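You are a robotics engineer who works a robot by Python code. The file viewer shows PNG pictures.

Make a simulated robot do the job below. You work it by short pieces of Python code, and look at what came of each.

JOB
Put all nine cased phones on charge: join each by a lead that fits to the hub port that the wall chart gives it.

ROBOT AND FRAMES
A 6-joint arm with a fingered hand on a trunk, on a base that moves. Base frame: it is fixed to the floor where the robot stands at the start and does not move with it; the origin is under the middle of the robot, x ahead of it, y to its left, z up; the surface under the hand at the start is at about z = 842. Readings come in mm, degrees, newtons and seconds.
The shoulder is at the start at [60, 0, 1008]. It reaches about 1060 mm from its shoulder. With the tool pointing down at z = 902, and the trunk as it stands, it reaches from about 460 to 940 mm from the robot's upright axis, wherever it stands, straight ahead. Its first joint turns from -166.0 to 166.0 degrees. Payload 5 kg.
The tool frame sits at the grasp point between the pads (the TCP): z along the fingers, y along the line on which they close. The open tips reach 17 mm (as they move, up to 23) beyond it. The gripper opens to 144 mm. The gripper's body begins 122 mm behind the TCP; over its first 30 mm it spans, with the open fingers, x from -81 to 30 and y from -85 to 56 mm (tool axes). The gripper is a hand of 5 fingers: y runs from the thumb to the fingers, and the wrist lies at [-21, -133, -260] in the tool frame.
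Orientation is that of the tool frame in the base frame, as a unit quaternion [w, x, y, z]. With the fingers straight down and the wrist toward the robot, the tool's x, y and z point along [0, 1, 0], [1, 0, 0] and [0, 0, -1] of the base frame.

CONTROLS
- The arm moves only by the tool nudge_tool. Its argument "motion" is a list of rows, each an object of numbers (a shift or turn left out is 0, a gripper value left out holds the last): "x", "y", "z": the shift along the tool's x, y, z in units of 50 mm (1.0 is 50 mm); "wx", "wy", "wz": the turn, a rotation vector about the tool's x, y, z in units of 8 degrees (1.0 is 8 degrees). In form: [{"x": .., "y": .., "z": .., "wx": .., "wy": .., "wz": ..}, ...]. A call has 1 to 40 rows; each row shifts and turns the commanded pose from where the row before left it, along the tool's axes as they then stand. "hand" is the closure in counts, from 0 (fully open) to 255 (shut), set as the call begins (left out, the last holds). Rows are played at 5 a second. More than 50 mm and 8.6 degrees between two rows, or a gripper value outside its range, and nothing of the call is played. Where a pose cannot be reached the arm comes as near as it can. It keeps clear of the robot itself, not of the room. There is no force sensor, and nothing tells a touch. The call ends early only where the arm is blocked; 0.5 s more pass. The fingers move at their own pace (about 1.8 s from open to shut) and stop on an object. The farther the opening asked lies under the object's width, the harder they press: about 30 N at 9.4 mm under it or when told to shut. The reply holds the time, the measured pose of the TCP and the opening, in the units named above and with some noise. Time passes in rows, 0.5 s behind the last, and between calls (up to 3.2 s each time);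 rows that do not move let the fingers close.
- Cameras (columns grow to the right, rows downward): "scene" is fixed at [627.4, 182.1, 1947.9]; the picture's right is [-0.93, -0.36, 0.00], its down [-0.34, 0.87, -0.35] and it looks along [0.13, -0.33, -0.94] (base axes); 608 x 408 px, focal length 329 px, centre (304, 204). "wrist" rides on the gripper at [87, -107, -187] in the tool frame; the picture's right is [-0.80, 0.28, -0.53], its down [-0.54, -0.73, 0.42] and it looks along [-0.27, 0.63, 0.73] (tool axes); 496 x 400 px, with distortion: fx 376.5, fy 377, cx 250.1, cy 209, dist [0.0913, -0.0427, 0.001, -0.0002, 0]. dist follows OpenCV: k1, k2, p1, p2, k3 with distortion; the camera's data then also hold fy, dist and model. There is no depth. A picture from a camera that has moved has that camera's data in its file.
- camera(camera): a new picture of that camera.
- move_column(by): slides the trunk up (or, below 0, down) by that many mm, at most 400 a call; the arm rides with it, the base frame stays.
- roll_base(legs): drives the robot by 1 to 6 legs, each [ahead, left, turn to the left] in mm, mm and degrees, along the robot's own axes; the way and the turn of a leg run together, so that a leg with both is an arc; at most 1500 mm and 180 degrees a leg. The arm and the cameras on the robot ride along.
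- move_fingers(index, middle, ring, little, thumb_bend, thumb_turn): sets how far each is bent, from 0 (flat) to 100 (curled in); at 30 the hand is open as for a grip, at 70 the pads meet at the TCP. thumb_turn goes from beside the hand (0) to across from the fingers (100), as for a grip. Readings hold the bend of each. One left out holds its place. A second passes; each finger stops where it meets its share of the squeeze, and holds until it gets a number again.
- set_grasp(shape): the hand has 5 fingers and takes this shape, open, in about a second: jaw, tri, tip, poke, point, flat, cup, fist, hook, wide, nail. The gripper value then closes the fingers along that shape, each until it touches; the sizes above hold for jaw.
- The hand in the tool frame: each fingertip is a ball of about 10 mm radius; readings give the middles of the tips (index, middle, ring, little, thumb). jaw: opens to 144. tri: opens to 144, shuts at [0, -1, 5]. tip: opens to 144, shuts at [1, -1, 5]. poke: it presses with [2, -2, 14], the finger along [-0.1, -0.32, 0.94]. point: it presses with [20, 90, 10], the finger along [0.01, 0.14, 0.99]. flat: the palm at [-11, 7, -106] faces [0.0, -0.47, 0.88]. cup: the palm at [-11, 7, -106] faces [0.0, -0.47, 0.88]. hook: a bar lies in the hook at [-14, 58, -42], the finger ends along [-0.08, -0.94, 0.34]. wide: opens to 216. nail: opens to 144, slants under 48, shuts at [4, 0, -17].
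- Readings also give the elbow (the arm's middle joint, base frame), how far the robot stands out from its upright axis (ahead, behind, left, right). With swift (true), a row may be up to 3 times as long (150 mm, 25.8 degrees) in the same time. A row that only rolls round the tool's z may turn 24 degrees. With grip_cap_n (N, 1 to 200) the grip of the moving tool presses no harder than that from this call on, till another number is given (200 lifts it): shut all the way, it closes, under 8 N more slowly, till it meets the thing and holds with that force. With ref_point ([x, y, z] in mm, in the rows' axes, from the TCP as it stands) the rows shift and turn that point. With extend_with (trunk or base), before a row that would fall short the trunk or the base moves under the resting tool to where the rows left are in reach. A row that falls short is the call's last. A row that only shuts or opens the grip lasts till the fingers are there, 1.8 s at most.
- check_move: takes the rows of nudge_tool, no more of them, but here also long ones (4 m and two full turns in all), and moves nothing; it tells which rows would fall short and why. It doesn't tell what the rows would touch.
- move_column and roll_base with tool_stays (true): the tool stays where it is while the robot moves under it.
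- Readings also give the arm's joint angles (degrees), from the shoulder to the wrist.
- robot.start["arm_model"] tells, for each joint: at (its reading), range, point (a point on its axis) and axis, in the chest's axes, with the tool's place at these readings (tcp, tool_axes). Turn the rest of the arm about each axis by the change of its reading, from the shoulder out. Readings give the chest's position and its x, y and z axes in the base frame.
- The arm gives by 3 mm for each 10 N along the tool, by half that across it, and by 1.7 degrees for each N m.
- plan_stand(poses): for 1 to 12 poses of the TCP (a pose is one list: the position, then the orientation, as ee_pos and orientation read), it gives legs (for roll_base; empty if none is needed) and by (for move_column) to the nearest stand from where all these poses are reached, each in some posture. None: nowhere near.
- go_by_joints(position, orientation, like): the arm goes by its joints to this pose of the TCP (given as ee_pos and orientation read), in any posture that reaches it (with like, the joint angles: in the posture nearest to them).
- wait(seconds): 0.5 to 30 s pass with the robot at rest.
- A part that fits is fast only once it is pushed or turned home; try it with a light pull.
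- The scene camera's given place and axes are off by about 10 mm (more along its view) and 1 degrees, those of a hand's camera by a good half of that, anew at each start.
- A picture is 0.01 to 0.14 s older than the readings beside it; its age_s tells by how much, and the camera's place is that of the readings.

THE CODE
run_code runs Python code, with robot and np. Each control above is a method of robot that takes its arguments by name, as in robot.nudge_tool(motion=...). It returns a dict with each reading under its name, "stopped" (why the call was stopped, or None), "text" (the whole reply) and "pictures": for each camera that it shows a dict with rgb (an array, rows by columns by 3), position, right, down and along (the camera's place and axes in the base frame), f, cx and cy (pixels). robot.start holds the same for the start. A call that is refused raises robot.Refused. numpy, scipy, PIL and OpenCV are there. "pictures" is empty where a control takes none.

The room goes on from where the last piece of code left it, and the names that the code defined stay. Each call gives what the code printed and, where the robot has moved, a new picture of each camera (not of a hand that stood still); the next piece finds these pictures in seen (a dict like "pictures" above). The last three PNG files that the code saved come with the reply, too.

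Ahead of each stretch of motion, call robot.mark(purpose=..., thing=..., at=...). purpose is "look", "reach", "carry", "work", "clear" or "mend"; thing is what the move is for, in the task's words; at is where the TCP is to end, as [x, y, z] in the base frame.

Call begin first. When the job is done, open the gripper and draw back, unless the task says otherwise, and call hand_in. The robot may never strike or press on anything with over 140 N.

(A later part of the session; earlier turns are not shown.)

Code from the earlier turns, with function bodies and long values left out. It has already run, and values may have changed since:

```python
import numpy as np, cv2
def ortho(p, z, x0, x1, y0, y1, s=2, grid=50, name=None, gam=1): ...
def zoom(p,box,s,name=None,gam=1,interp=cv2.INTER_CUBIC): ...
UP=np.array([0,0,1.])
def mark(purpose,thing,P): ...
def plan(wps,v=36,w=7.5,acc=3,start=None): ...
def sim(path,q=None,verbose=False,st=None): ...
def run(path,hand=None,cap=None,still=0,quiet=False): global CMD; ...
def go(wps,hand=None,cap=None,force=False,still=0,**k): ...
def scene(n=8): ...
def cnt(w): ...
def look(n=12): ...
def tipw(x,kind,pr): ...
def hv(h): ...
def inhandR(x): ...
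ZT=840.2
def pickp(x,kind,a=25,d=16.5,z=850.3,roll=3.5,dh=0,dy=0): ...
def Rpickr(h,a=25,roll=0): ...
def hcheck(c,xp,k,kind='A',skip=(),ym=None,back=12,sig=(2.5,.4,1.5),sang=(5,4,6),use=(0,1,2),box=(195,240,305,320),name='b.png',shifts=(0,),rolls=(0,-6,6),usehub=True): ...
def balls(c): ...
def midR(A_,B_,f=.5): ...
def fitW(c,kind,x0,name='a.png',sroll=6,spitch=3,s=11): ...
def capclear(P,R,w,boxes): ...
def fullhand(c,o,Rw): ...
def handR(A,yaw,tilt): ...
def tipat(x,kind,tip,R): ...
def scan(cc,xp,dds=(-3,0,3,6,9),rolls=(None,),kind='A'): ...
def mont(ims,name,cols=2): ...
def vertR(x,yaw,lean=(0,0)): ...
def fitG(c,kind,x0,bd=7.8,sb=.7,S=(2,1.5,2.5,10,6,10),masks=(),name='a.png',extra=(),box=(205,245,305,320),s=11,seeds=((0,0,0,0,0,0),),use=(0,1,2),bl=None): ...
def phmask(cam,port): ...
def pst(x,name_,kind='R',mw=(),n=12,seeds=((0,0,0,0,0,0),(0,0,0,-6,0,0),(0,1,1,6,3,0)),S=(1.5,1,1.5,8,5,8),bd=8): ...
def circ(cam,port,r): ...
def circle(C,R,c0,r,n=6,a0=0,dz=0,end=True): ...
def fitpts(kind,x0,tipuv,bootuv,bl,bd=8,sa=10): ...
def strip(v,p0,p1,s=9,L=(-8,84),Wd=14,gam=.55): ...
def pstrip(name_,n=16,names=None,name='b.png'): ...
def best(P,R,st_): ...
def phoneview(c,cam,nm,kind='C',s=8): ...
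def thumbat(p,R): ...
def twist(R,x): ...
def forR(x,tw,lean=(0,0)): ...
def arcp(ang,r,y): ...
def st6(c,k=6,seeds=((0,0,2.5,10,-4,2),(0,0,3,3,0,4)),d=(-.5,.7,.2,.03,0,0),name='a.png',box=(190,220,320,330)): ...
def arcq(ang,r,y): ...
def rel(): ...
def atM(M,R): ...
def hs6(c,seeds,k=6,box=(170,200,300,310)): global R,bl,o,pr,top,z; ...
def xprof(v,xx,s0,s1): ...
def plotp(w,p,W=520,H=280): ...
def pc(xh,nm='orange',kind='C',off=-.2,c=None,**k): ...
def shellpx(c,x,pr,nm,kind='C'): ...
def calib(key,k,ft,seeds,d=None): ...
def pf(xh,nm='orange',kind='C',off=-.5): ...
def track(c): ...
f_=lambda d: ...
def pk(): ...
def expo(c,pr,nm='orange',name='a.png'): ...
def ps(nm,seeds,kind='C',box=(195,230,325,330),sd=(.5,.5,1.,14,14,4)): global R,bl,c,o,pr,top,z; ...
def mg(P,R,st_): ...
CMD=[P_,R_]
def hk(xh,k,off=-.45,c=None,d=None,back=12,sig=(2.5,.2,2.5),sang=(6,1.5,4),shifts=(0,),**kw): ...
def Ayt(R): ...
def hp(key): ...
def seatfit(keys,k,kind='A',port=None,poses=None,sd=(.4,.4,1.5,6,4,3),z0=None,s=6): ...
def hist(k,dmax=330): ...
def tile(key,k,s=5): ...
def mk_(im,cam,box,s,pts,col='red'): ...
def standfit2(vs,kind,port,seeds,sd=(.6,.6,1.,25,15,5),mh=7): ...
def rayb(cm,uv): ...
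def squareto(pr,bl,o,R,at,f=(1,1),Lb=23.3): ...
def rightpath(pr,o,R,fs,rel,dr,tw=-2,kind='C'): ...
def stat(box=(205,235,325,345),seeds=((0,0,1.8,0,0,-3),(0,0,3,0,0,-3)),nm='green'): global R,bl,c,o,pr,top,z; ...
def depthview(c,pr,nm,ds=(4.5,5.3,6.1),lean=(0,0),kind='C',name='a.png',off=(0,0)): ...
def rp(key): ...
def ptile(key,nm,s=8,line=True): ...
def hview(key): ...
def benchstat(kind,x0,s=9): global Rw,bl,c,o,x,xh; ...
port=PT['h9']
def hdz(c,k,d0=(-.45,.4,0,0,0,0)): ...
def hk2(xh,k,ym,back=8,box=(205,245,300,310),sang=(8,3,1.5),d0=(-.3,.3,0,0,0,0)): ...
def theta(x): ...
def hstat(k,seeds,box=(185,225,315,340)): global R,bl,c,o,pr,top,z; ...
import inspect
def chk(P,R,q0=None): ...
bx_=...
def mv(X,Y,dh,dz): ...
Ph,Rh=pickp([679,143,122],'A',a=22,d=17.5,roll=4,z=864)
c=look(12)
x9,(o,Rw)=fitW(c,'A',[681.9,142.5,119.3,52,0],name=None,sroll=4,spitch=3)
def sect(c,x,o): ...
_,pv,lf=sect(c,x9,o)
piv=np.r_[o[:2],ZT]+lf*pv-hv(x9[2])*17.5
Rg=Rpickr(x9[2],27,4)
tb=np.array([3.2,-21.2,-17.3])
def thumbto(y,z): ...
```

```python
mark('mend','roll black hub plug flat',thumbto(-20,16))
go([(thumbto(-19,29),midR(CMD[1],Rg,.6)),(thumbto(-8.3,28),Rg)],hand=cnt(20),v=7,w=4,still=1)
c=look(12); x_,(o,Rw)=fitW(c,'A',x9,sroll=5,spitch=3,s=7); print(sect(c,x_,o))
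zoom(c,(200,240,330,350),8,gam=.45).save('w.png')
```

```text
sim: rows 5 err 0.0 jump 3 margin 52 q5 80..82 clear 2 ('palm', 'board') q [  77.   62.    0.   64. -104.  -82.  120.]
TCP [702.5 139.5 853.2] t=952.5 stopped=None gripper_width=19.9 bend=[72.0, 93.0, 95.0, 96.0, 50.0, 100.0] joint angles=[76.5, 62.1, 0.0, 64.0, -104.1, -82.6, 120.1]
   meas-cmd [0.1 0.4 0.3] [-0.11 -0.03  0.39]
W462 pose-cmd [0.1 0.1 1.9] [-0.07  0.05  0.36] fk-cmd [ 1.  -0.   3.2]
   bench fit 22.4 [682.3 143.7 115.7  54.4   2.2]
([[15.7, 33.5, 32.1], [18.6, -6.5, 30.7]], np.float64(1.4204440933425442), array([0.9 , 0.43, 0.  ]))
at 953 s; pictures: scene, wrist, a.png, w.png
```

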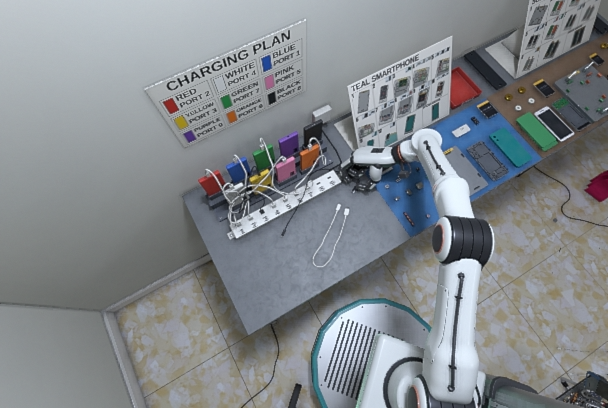

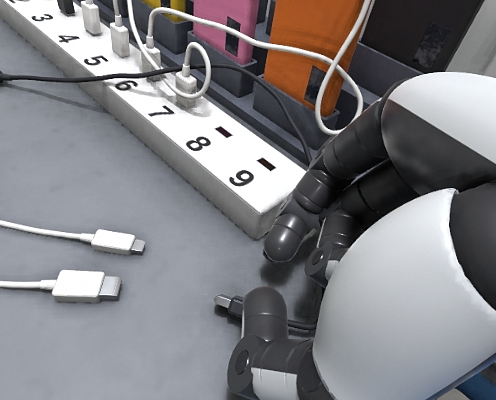

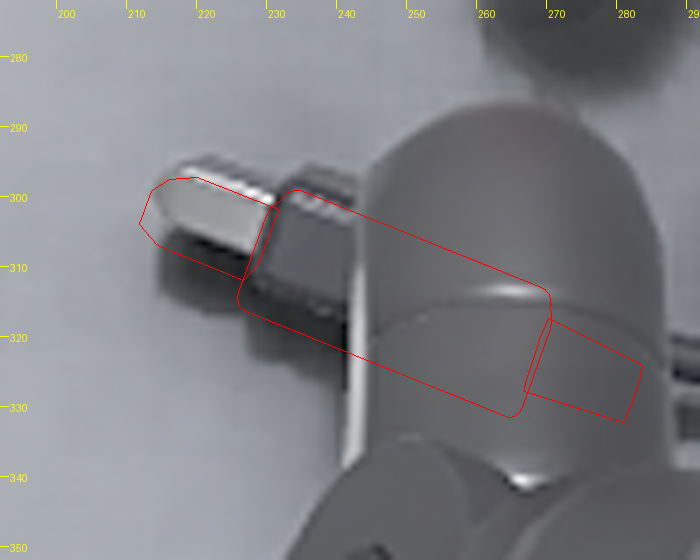

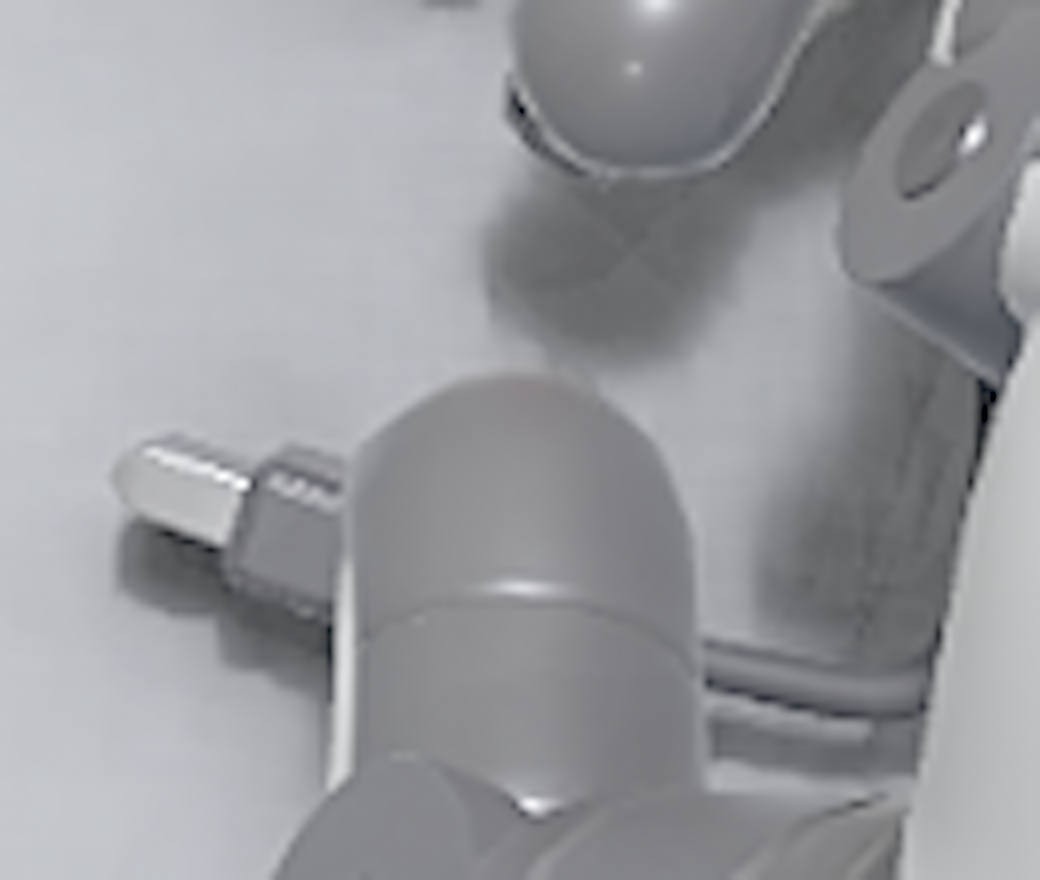

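```python
run([(thumbto(y_,z_),Rg) for y_,z_ in ((-8.6,25),(-9.6,23),(-12,21.6),(-15,19.6),(-18,17),(-20.5,14.2),(-21.3,13))],still=1)
c=look(12)
for r0 in (5,35):
    x_,(o,Rw)=fitW(c,'A',[678,140,118,r0,0],name='a%d.png'%r0,sroll=12,spitch=4,s=7); print(sect(c,x_,o))
zoom(c,(200,220,330,330),8,gam=.45).save('w.png')
```

```text
TCP [692.7 132.  842.5] t=954.6 stopped=None gripper_width=19.8 bend=[72.0, 93.0, 95.0, 96.0, 51.0, 100.0] joint angles=[77.5, 62.7, 0.0, 64.8, -104.3, -82.1, 118.3]
   meas-cmd [ 1.7 -1.1  4.6] [-0.23  0.03  0.25]
W463 pose-cmd [ 0.9 -1.2  3.9] [-0.2   0.05  0.25] fk-cmd [ 2.5 -1.5  5.8]
   bench fit 21.6 [677.2 140.4 122.1   8.9   1.9]
([[20.0, 19.9, 19.0], [19.2, -19.8, 19.2]], np.float64(6.148231159983776), array([0.85, 0.53, 0.  ]))
   bench fit 20.3 [678.1 139.6 115.3  37.7  -0.2]
([[15.6, 24.3, 19.0], [19.5, -15.2, 19.2]], np.float64(3.4414838854491046), array([0.9 , 0.43, 0.  ]))
at 956 s; pictures: scene, wrist, a5.png, a35.png, w.png
```

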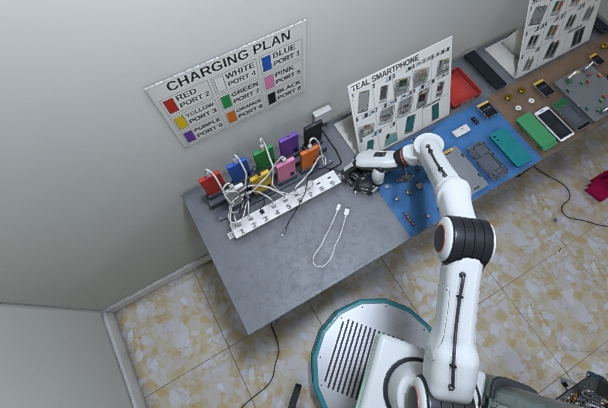

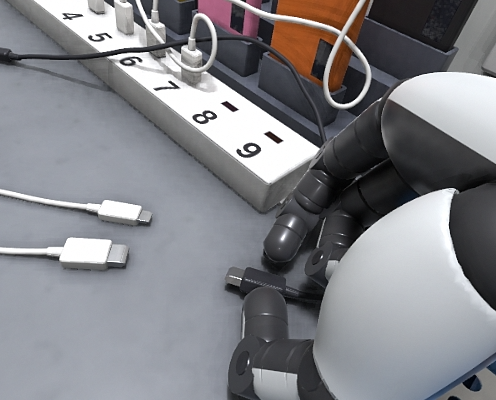

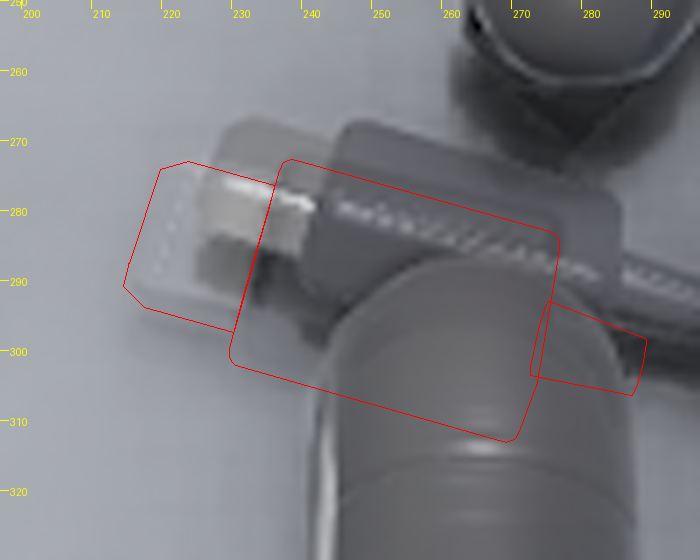

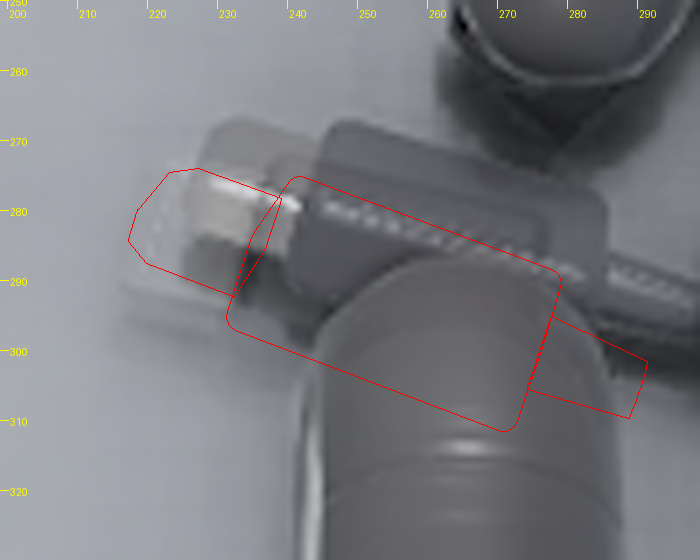

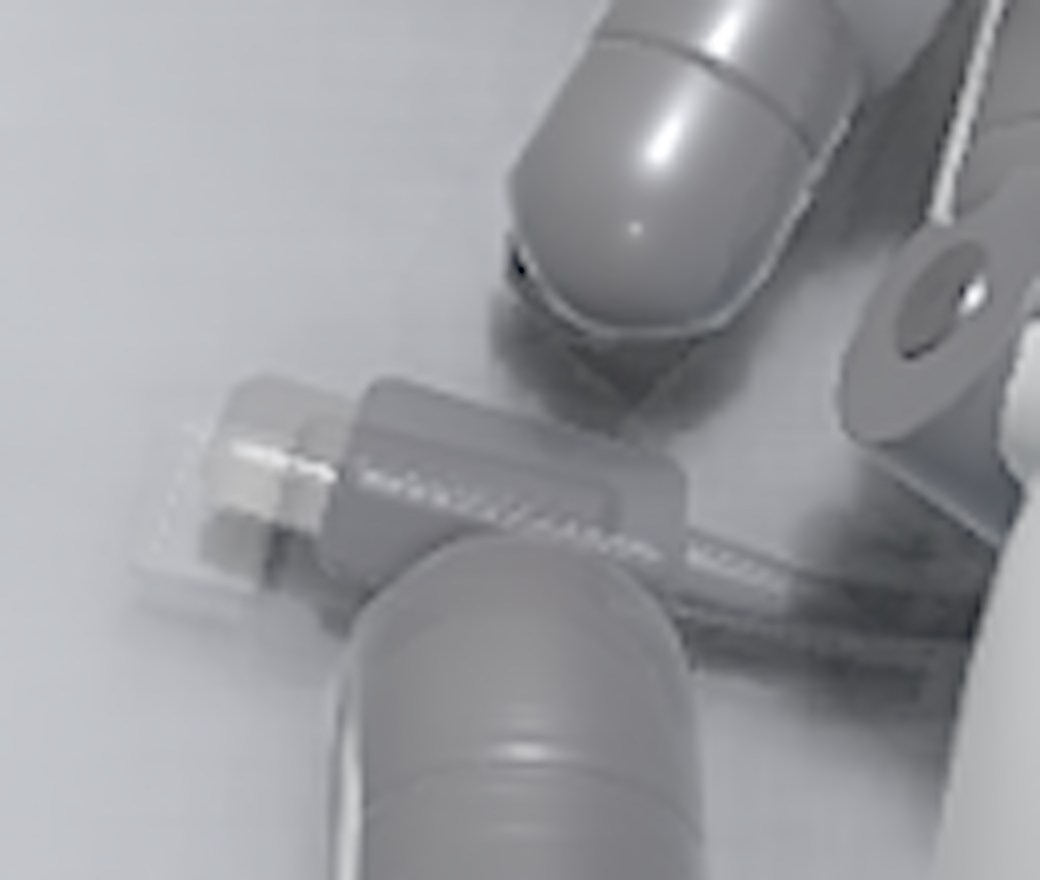

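```python
c=look(12)
for r0 in (22,35):
    x_,(o,Rw)=fitW(c,'A',[683,141,122,r0,0],name='a%d.png'%r0,sroll=10,spitch=4,s=7); print(sect(c,x_,o))
zoom(c,(200,220,330,330),8,gam=.45).save('w.png')
```

```text
W464 pose-cmd [ 0.6 -1.2  3.3] [-0.17  0.05  0.27] fk-cmd [ 2.5 -1.5  5.8]
   bench fit 62.2 [684.1 140.1 118.9  27.2  -1.4]
([[14.9, 16.5, 18.5], [16.2, -23.1, 18.7]], np.float64(4.56972061184644), array([0.88, 0.48, 0.  ]))
   bench fit 58.6 [684.2 140.1 119.1  30.8  -1.4]
([[14.9, 16.7, 18.5], [16.1, -22.8, 18.7]], np.float64(4.188571301024746), array([0.87, 0.49, 0.  ]))
at 956 s; pictures: a22.png, a35.png, w.png
```

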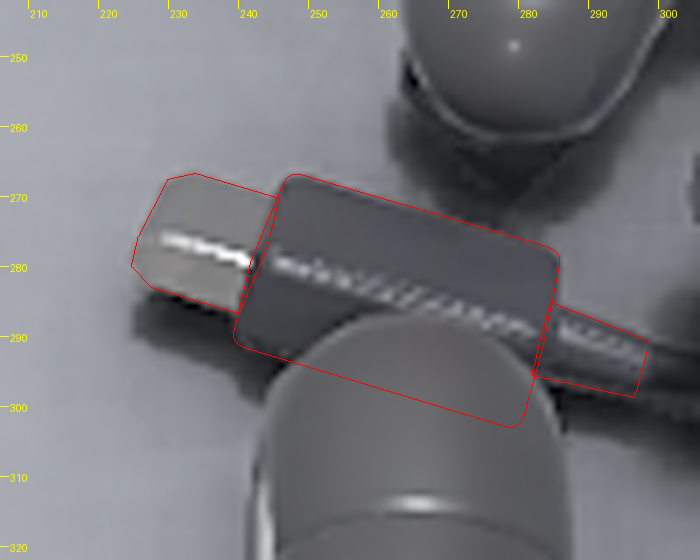

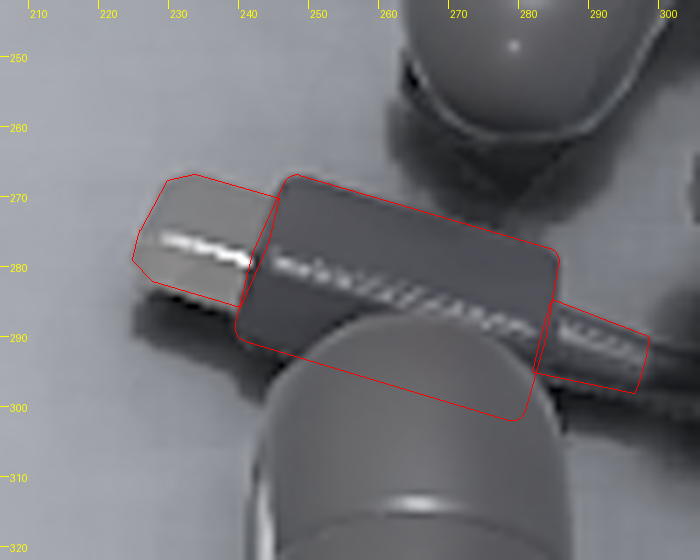

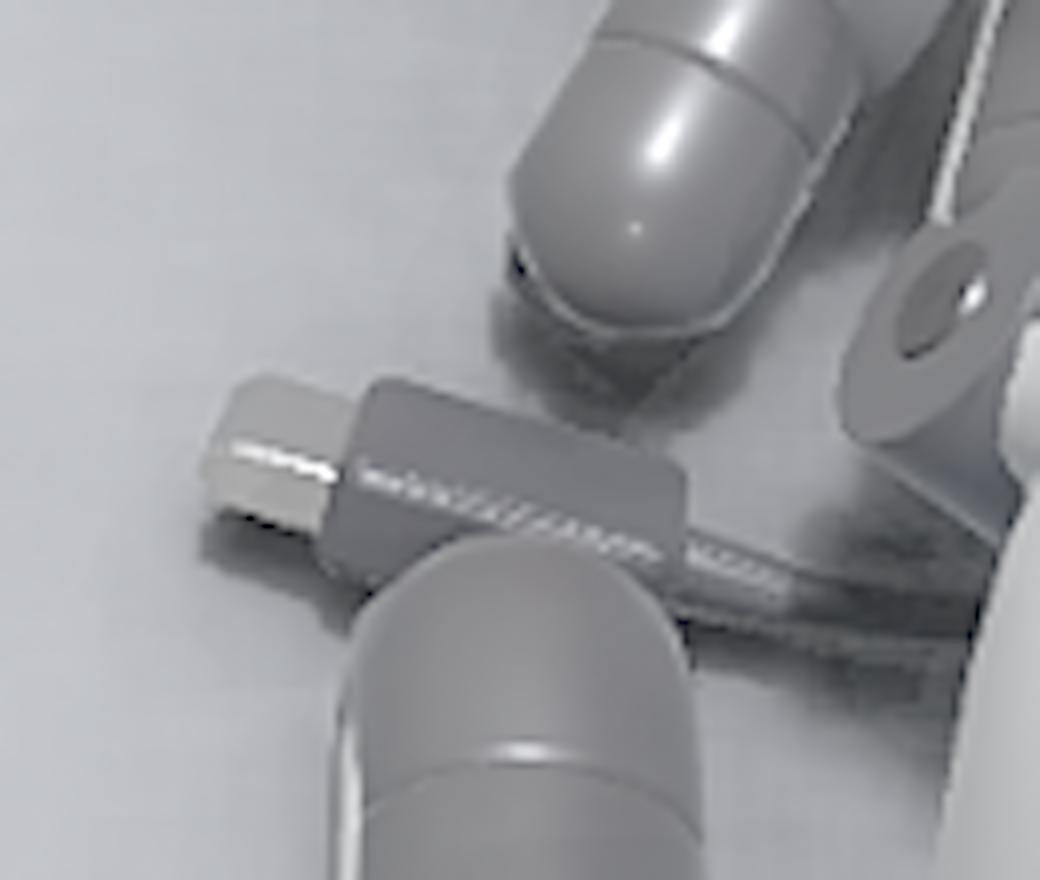

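```python
x9=np.array([684.1,140.1,118.9,27.2,-1.4]); o=np.r_[x9[:2],0]
_,pv,lf=sect(c,x9,o); piv=np.r_[o[:2],ZT]+lf*pv-hv(x9[2])*15
seq=((-22,18),(-20,23.5),(-16,26.5),(-12,26),(-11,22.5),(-12,19.5),(-14,16.5),(-15,14.2))
run([(thumbto(y_,z_),Rg) for y_,z_ in seq]+[(thumbto(*seq[-1]),Rg)]*9+[(thumbto(y_,z_),Rg) for y_,z_ in ((-15,17),(-15.5,20),(-18,23),(-23,25),(-27,25))],hand=cnt(22),still=1)
c=look(12)
for r0 in (0,20):
    x_,(o,Rw)=fitW(c,'A',[681.5,139,119,r0,0],name='a%d.png'%r0,sroll=10,spitch=4,s=7); print(sect(c,x_,o))
zoom(c,(200,220,330,330),8,gam=.45).save('w.png')
```

```text
TCP [689.  130.9 851.5] t=961.2 stopped=None gripper_width=22.4 bend=[72.0, 93.0, 95.0, 96.0, 49.0, 100.0] joint angles=[77.8, 61.3, 0.0, 66.0, -104.2, -82.6, 118.5]
   meas-cmd [-0.2 -0.   1.6] [-0.12  0.01  0.24]
W465 pose-cmd [-0.3  0.   2. ] [-0.09  0.01  0.25] fk-cmd [ 0.3 -0.1  3.5]
   bench fit 32.6 [684.2 137.9 119.2   2.7   0.9]
([[12.4, 13.2, 29.7], [12.9, -29.2, 27.0]], np.float64(6.549242309774031), array([0.87, 0.49, 0.  ]))
   bench fit 32.4 [684.  137.3 120.8  28.4   2.6]
([[12.5, 15.4, 29.7], [11.9, -27.0, 27.0]], np.float64(4.441853135118857), array([0.86, 0.51, 0.  ]))
at 961 s; pictures: scene, wrist, a0.png, a20.png, w.png
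```

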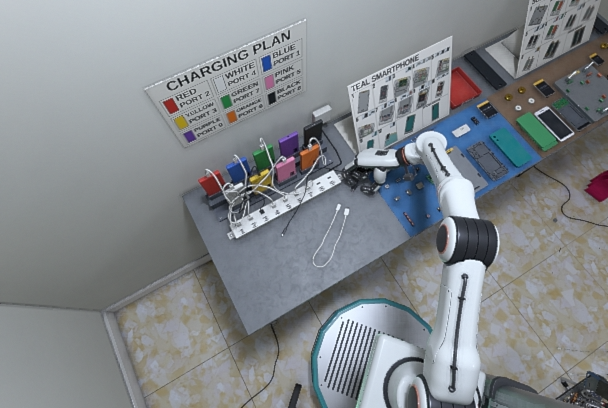

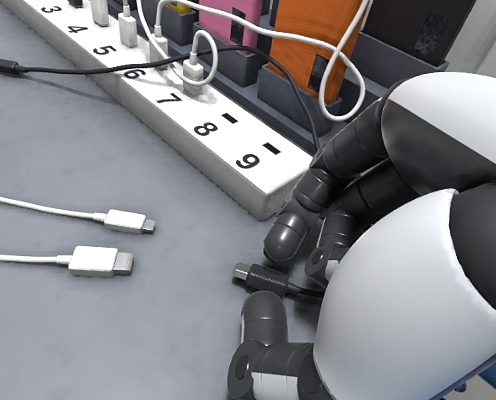

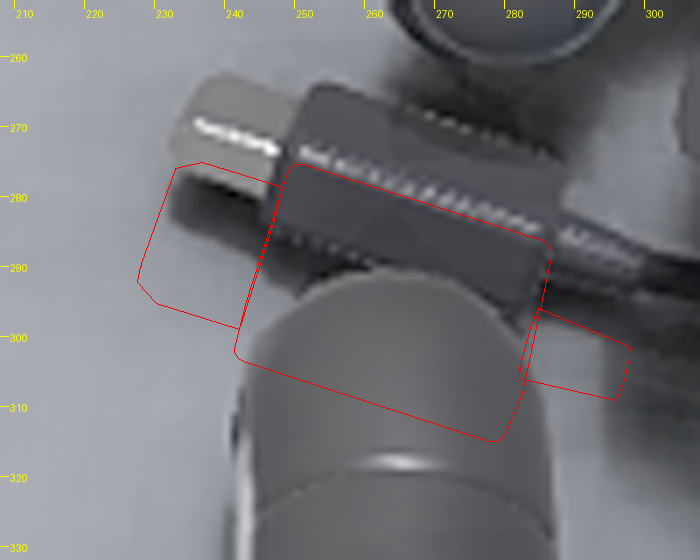

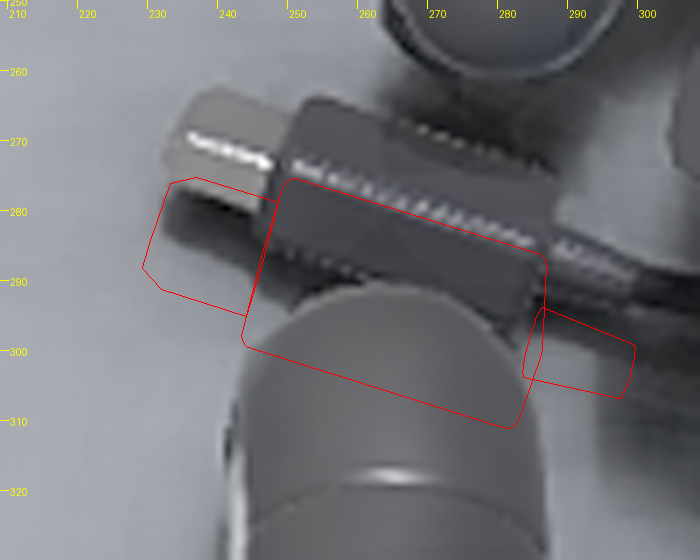

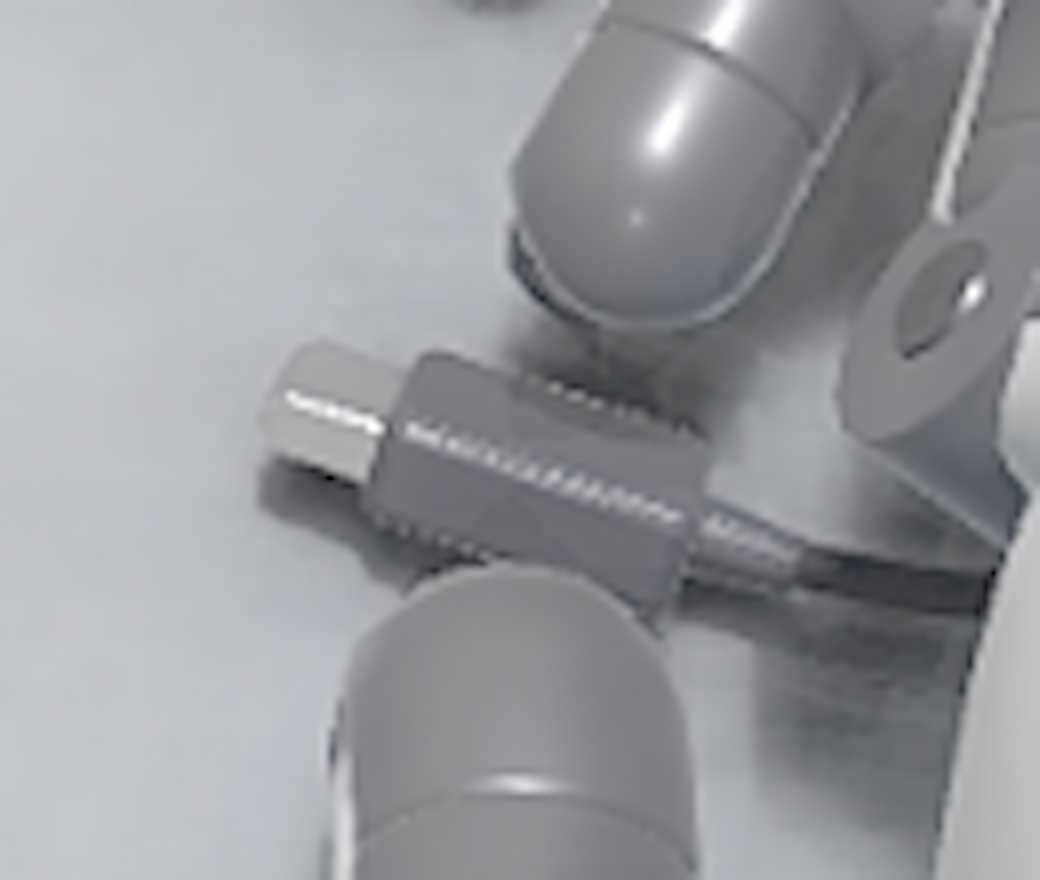

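```python
x9,(o,Rw)=fitW(c,'A',[688,141,119,30,0],name='a.png',sroll=8,spitch=4,s=7); print(sect(c,x9,o))
s=scene(); ortho(s,ZT+4,600,900,60,500,s=2.4,grid=50,name='s.png',gam=.7)
```

```text
bench fit 39.7 [687.6 140.9 121.1  33.8   0.7]
([[13.9, 11.0, 29.7], [13.0, -31.4, 27.0]], np.float64(3.8691304431980793), array([0.86, 0.52, 0.  ]))
at 961 s; pictures: a.png, s.png
```

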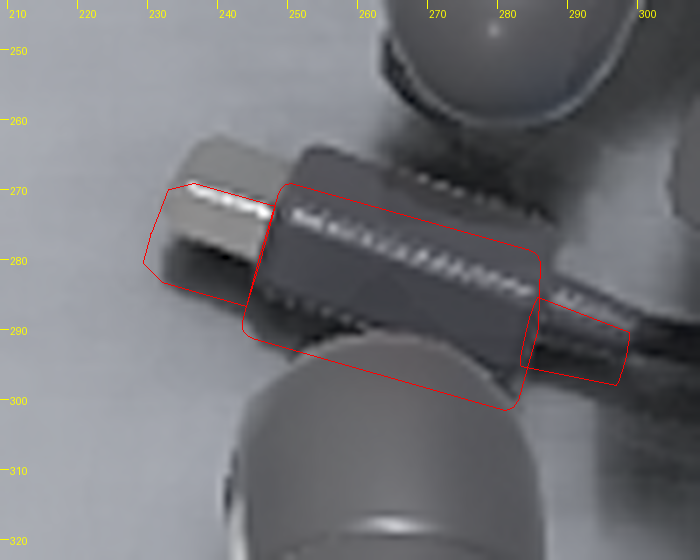

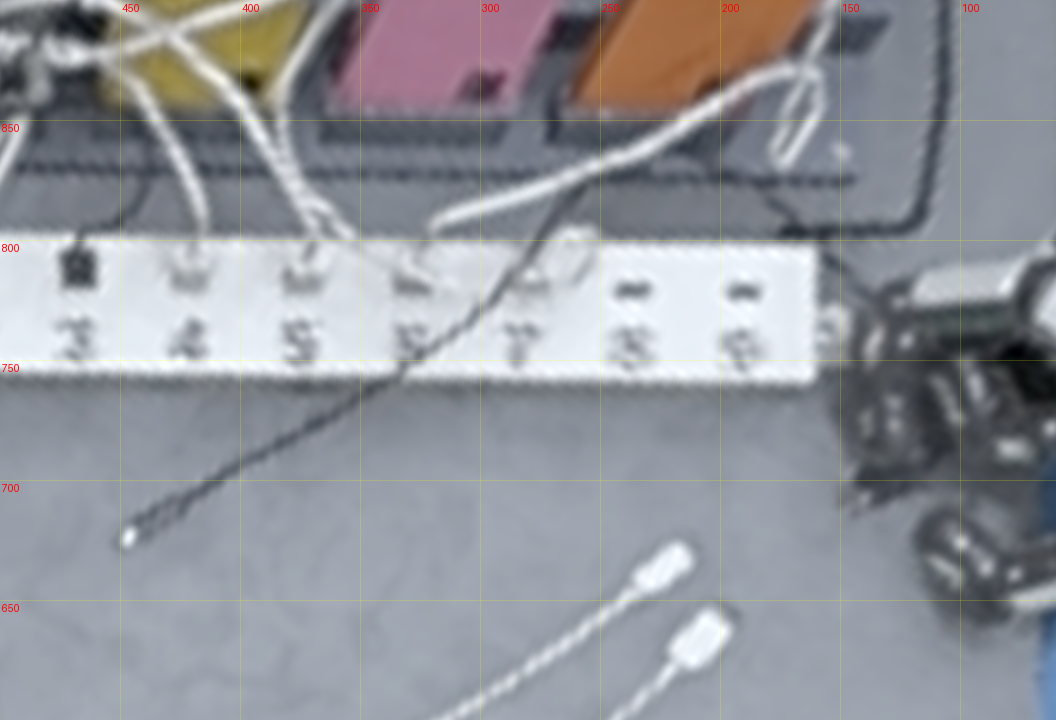

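```python
x9,(o,Rw)=fitW(c,'A',[690,144,119,30,0],name='a.png',sroll=8,spitch=4,s=7); print(sect(c,x9,o))
_,pv,lf=sect(c,x9,o); piv=np.r_[o[:2],ZT]+lf*pv-hv(x9[2])*17.5
ph=np.radians(x9[3]); RTc=np.array([-13.4*np.cos(ph)+6.1*np.sin(ph),1.1+13.4*np.sin(ph)+6.1*np.cos(ph)]); print('corner centre',RTc)
tb=np.array([3.3,-17.4,-17.9])
for rl in (-8,-3):
  Rg=Rpickr(x9[2],28,rl)
  for dz in (10,0,-6):
    P=thumbto(RTc[0]-7,RTc[1]+8.6+dz); print(rl,P.round(1),capclear(P,Rg,14,bx_)[:3],chk(P,Rg))
```

```text
bench fit 68.3 [692.2 143.1 115.8  28.3  -0.7]
([[12.4, 6.5, 29.7], [15.4, -35.8, 27.0]], np.float64(4.454443718517056), array([0.9 , 0.44, 0.  ]))
corner centre [-8.91 12.82]
-8 [700.4 133.7 852. ] [(15.1, 2, 'bench'), (16.6, 3, 'hub'), (17.3, 5, 'bench')] (36, [74.0, 64.0, 0.0, 57.0, -115.0, -84.0, 136.0], [(-12, ('palm', 'board')), (10, ('knuckle', 'hub')), (14, ('curl', 'board'))])
-8 [700.4 133.7 842. ] [(5.1, 2, 'bench'), (7.3, 5, 'bench'), (8.1, 6, 'bench')] (36, [74.0, 65.0, 0.0, 57.0, -115.0, -83.0, 136.0], [(-15, ('palm', 'board')), (6, ('knuckle', 'hub')), (9, ('curl2', 'table'))])
-8 [700.4 133.7 836. ] [(-0.9, 2, 'bench'), (1.3, 5, 'bench'), (2.1, 6, 'bench')] (37, [74.0, 66.0, 0.0, 56.0, -115.0, -83.0, 135.0], [(-17, ('palm', 'board')), (3, ('curl2', 'table')), (6, ('knuckle', 'hub'))])
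-3 [701.9 134.4 853.4] [(18.0, 3, 'hub'), (18.1, 2, 'bench'), (19.4, 2, 'hub')] (42, [75.0, 63.0, 0.0, 60.0, -110.0, -83.0, 130.0], [(-6, ('palm', 'board')), (15, ('curl', 'board')), (15, ('knuckle', 'hub'))])
-3 [701.9 134.4 843.4] [(8.1, 2, 'bench'), (10.1, 0, 'bench'), (10.2, 5, 'bench')] (43, [75.0, 64.0, 0.0, 60.0, -110.0, -82.0, 129.0], [(-10, ('palm', 'board')), (9, ('knuckle', 'hub')), (14, ('curl2', 'table'))])
-3 [701.9 134.4 837.4] [(2.1, 2, 'bench'), (4.1, 0, 'bench'), (4.2, 5, 'bench')] (43, [75.0, 65.0, 0.0, 59.0, -110.0, -82.0, 129.0], [(-11, ('palm', 'board')), (7, ('knuckle', 'hub')), (8, ('curl2', 'table'))])
at 961 s; pictures: a.png
```

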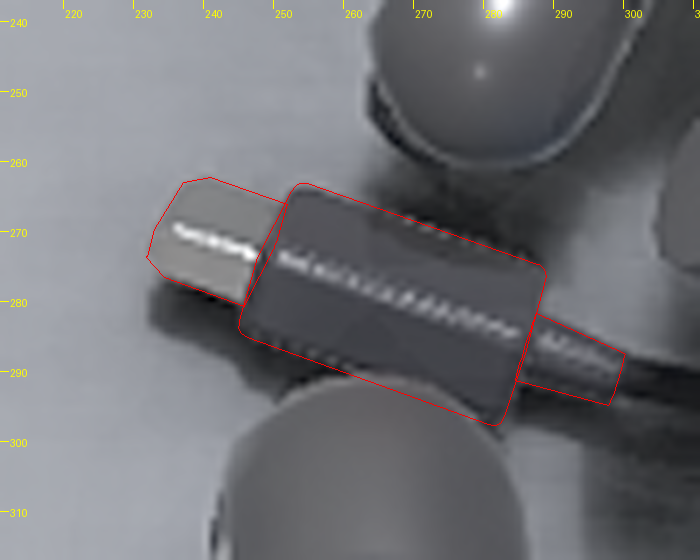

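```python
def boarddist(P,R):
    pts=np.array([(-82,20,-70),(-82,0,-100),(-82,-20,-100),(-82,-50,-140),(-82,-20,-160),(-78,-94,-184),(-70,-133,-260),(-21,-133,-310)],float)@R.T+P
    dx=(778+(pts[:,2]-840)*.37-pts[:,0])*.938; dy=pts[:,1]-52
    return np.where((dx>0)&(dy>0),np.hypot(dx,dy),np.maximum(dx,dy)).round(0)
print('now',boarddist(*CMD))
for a in (28,25):
 for rl in (-8,-3):
    Rg=Rpickr(x9[2],a,rl); P=thumbto(RTc[0]-7,RTc[1]+2.6); print(a,rl,boarddist(P,Rg))
```

```text
now [ 35.  56.  72. 103.  82. 148. 196. 232.]
28 -8 [ 16.  34.  52.  78.  52. 120. 158. 182.]
28 -3 [ 17.  37.  54.  83.  59. 126. 169. 198.]
25 -8 [ 17.  36.  54.  82.  56. 124. 164. 189.]
25 -3 [ 19.  39.  57.  86.  63. 131. 176. 206.]
at 961 s; pictures: none, as the robot has not moved
```

```python
Rg=Rpickr(x9[2],28.5,-7)
mark('reach','black lead hub plug',thumbto(-15.9,14))
go([(thumbto(-24,27),midR(CMD[1],Rg,.6)),(thumbto(-15.9,24),Rg)],hand=cnt(15),v=7,w=4,still=1,force=True)
c=look(12); x_,(o,Rw)=fitW(c,'A',x9,sroll=5,spitch=3,s=7); print(sect(c,x_,o))
```

```text
sim: rows 6 err 0.0 jump 4 margin 37 q5 82..84 clear -14 ('palm', 'board') q [  74.   65.    0.   57. -114.  -84.  135.]
TCP [701.5 133.2 847.1] t=962.7 stopped=None gripper_width=16.0 bend=[73.0, 93.0, 95.0, 96.0, 51.0, 100.0] joint angles=[74.2, 64.9, 0.0, 56.8, -113.9, -84.2, 135.5]
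   meas-cmd [ 0.8 -0.8  2.2] [0.05 0.18 0.37]
W466 pose-cmd [ 0.8 -0.4  1.9] [0.06 0.23 0.37] fk-cmd [-0.2 -0.1  2.3]
   bench fit 52.7 [694.3 143.5 114.8  30.7   0. ]
([[15.2, 16.5, 20.5], [17.6, -17.4, 27.1]], np.float64(4.205511432987755), array([0.91, 0.42, 0.  ]))
at 963 s; pictures: scene, wrist, a.png
```

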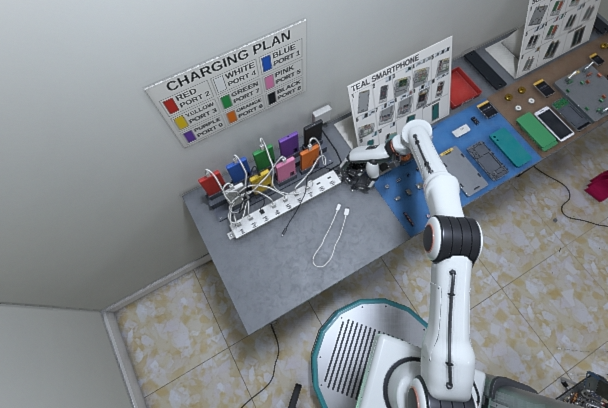

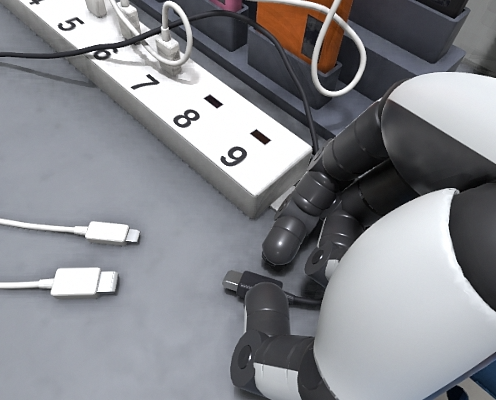

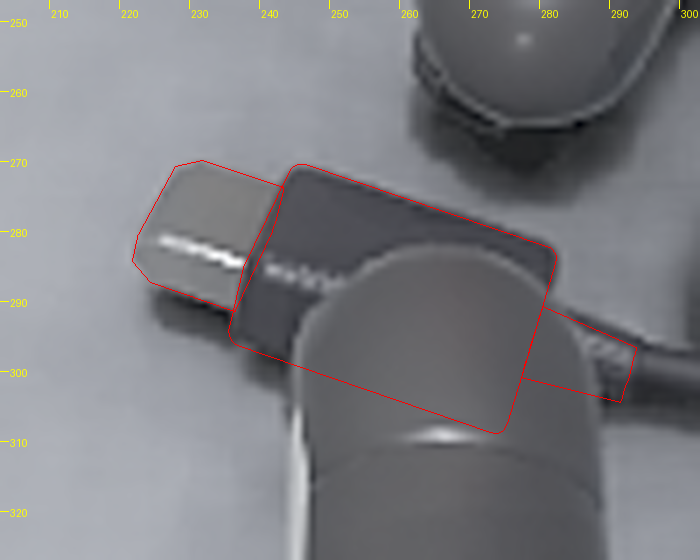

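```python
P0,R0=CMD[0].copy(),CMD[1].copy(); tb0=P0+R0@tb
def tpose(dy,dz,rl):
    R_=Rpickr(x9[2],28.5,rl); return tb0+lf*dy+UP*dz-R_@tb,R_
run([tpose(1.6,-2.5,-6.5),tpose(2.4,-6,-5.5),tpose(2.4,-9.5,-4.5),tpose(2,-12.5,-4),tpose(1.6,-14,-4)])
run([tpose(1.2,-14.6,-3.5),tpose(.6,-15.6,-2.5)],hand=255,cap=9,still=1)
c=look(12)
for r0 in (0,20):
    x_,(o,Rw)=fitW(c,'A',[692,142.5,115,r0,0],name='a%d.png'%r0,sroll=10,spitch=4,s=7); print(sect(c,x_,o))
zoom(c,(200,220,330,330),8,gam=.45).save('w.png')
```

```text
TCP [704.8 135.9 835.6] t=964.3 stopped=None gripper_width=15.9 bend=[73.0, 93.0, 95.0, 96.0, 50.0, 100.0] joint angles=[74.8, 65.4, 0.0, 58.4, -110.9, -82.2, 130.1]
   meas-cmd [1.8 0.7 3.9] [-0.23 -0.28  0.25]
TCP [705.2 134.8 834.9] t=965.6 stopped=None gripper_width=12.3 bend=[74.0, 97.0, 98.0, 99.0, 52.0, 100.0] joint angles=[75.2, 65.4, 0.0, 58.9, -109.6, -82.0, 128.4]
   meas-cmd [ 2.7 -0.1  4.3] [-0.25 -0.42  0.27]
W467 pose-cmd [2.2 0.2 4.5] [-0.19 -0.29  0.27] fk-cmd [3.6 0.4 5.8]
   bench fit 24.3 [691.1 141.5 112.    1.4   2.8]
([[13.9, 18.4, 11.7], [17.7, -11.6, 12.9]], np.float64(6.62118861674097), array([0.93, 0.37, 0.  ]))
   bench fit 21.9 [692.  141.5 114.4  36.8   5.5]
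([[14.6, 20.1, 11.7], [17.1, -10.0, 12.9]], np.float64(3.5422980777837205), array([0.91, 0.41, 0.  ]))
at 966 s; pictures: scene, wrist, a0.png, a20.png, w.png
```

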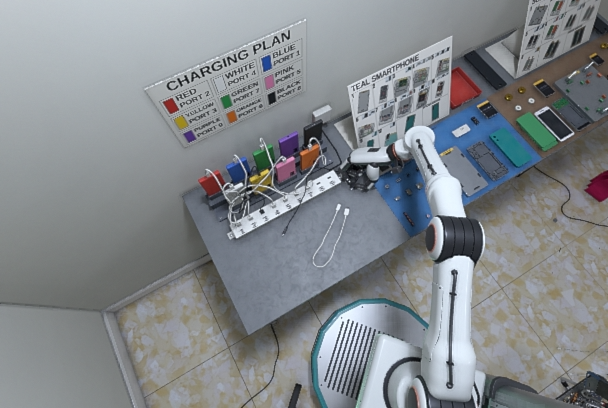

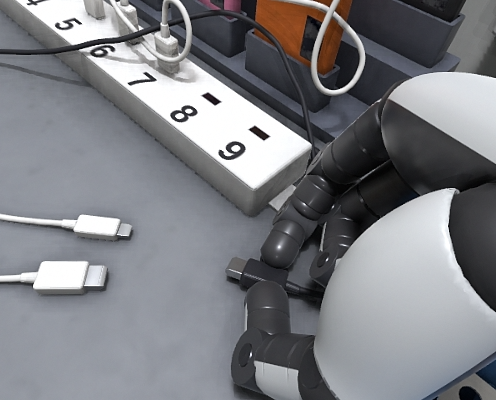

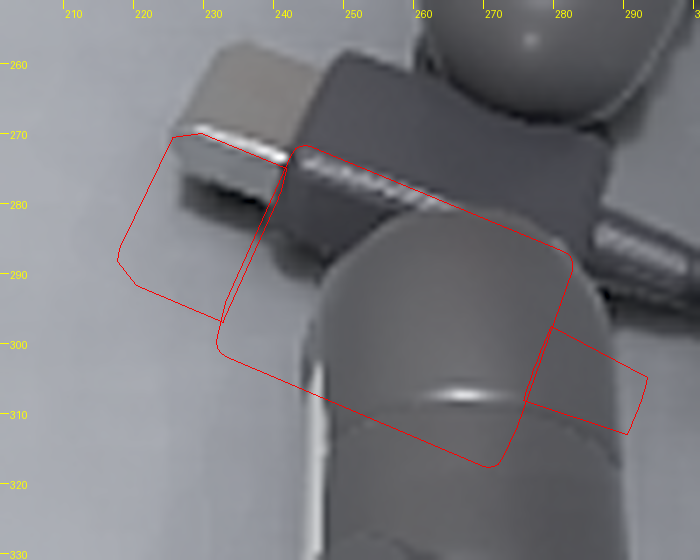

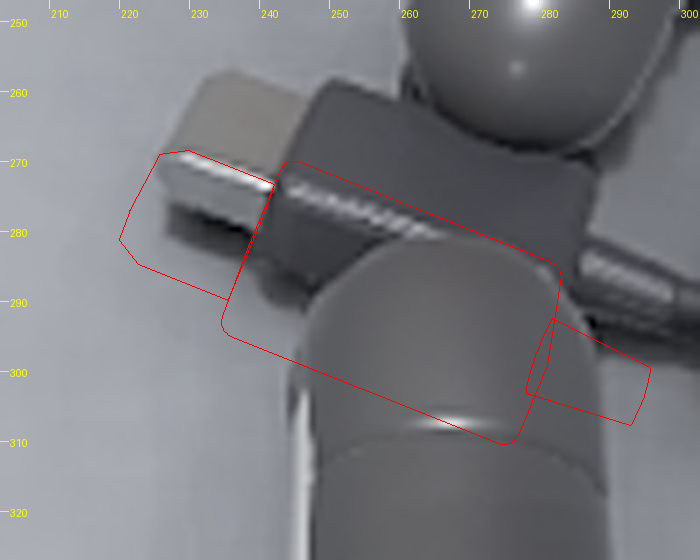

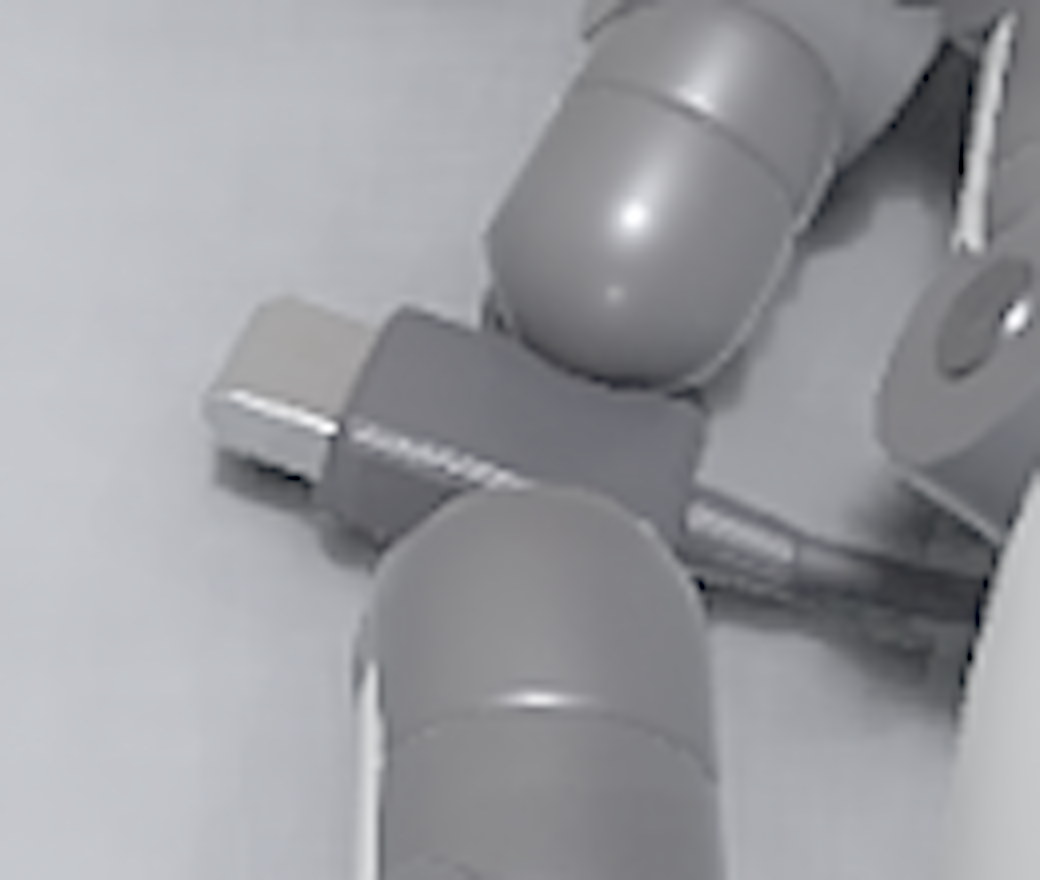

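```python
x9,(o,Rw)=fitW(c,'A',[699.5,145,113,10,0],name='a.png',sroll=10,spitch=4,s=7); print(sect(c,x9,o))
bl=balls(c)@c['pr'][1].T+c['pr'][0]; print([(Rw.T@(b-o)).round(1).tolist() for b in bl]); xh=fullhand(c,o,Rw); print(xh.round(1))
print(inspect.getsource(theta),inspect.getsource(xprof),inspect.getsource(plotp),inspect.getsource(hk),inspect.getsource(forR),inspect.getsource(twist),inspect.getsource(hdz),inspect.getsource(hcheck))
```

```text
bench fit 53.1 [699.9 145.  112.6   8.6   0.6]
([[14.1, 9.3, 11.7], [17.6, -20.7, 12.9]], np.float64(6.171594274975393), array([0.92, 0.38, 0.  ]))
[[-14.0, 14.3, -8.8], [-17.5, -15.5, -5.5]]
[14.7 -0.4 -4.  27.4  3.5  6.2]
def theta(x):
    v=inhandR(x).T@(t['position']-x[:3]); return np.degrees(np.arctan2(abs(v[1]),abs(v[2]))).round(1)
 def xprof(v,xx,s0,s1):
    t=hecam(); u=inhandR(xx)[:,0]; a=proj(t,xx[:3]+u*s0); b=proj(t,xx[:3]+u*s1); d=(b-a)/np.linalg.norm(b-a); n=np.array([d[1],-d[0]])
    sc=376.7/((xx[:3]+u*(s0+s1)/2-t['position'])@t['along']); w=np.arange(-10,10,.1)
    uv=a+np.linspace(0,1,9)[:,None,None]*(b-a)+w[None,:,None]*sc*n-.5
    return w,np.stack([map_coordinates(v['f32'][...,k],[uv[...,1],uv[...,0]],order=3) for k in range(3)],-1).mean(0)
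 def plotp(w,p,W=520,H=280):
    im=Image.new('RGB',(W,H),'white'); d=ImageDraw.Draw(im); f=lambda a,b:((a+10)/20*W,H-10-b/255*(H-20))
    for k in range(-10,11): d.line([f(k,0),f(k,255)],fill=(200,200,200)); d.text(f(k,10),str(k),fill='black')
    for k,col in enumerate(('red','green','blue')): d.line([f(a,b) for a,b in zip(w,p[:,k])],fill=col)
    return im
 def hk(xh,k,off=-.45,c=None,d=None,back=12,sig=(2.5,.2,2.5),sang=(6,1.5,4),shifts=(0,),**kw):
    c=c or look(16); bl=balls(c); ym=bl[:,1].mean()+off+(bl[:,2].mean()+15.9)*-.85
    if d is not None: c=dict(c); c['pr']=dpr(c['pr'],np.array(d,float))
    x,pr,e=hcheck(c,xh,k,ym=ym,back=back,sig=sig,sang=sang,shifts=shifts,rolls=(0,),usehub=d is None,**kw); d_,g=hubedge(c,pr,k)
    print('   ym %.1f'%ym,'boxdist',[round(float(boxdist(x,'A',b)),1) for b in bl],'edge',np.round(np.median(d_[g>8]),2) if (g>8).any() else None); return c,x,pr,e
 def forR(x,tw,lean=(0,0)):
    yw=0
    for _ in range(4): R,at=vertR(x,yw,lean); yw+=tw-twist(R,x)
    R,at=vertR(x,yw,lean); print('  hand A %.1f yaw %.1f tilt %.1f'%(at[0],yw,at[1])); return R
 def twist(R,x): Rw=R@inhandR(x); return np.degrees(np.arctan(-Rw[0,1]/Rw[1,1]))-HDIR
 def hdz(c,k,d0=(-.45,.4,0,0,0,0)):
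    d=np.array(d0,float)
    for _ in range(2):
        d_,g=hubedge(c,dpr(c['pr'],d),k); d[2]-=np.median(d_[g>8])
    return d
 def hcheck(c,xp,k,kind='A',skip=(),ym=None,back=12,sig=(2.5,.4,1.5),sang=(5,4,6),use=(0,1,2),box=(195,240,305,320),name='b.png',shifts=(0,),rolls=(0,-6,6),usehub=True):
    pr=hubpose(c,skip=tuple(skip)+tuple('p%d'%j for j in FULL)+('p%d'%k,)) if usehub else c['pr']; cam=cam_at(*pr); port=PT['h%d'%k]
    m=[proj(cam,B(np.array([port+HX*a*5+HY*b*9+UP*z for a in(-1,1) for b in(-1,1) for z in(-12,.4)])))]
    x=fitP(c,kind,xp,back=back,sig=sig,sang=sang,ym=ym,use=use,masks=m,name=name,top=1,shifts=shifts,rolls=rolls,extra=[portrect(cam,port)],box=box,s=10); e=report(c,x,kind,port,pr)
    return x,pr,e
at 966 s; pictures: a.png
```

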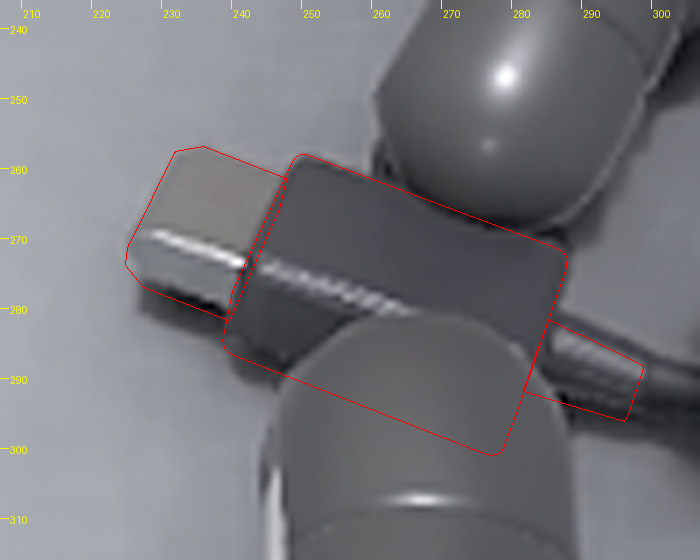

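```python
mark('carry','black lead hub plug to port 9',port+UP*30)
Rg2=Rpickr(x9[2],28.5,0)
run([(CMD[0]+UP*1,CMD[1])],hand=255,cap=13,quiet=True)
Ri=handR(26,0,0); Pi=tipat(xh,'A',port+UP*14+[-3,0,0],Ri)
P0=CMD[0].copy(); R0=CMD[1].copy()
wps=[(P0+[-2,0,14],R0),(np.array([700,140,880.]),midR(R0,Ri,.2)),(np.array([716,163,915.]),midR(R0,Ri,.55)),(np.array([752,190,918.]),midR(R0,Ri,.87)),(Pi,Ri)]
path=plan(wps,v=20,w=7)
sim(path)
for p_,r_ in path[::2]: print(p_.round(0),Ayt(r_),tipw(xh,'A',p_,r_).round(0) if False else (p_+r_@(xh[:3]+inhandR(xh)[:,0]*9.2)).round(0),boarddist(p_,r_).min(),capclear(p_,r_,13,bx_)[:1])
```

```text
TCP [704.9 134.7 835.3] t=966.3 gripper_width=11.0
   meas-cmd [ 2.4 -0.2  3.7] [-0.07 -0.23  0.36]
  sim: rows 19 err 0.0 jump 10 margin 43 q5 63..82 clear -10 ('palm', 'board') q [ 72.  47.   0.  99. -66. -75. -17.]
[702. 135. 838.] [118.5 -63.2  -2.5] [693. 153. 849.] 18.0 [(2.7, 2, 'bench')]
[700. 136. 862.] [112.1 -59.4   1.4] [690. 154. 870.] 30.0 [(19.5, 3, 'hub')]
[700. 140. 880.] [101.3 -52.4   6.5] [686. 158. 884.] 48.0 [(29.5, 2, 'hub')]
[703. 146. 896.] [ 89.9 -44.6  10.2] [687. 163. 896.] 70.0 [(40.3, 2, 'hub')]
[709. 155. 910.] [ 77.9 -36.   12.2] [692. 169. 905.] 95.0 [(50.2, 2, 'hub')]
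[717. 164. 915.] [ 65.8 -27.2  12.5] [700. 176. 906.] 120.0 [(53.1, 2, 'hub')]
[729. 175. 917.] [ 53.7 -18.5  10.9] [713. 184. 904.] 145.0 [(49.0, 0, 'hub')]
[744. 186. 918.] [ 42.2 -10.4   7.6] [730. 191. 901.] 162.0 [(44.1, 0, 'hub')]
[763. 195. 913.] [31.2 -3.2  2.9] [752. 196. 894.] 172.0 [(37.7, 0, 'hub')]
[775. 198. 905.] [26. -0. -0.] [765. 198. 885.] 173.0 [(28.5, 2, 'hub')]
at 966 s; pictures: scene, wrist
```

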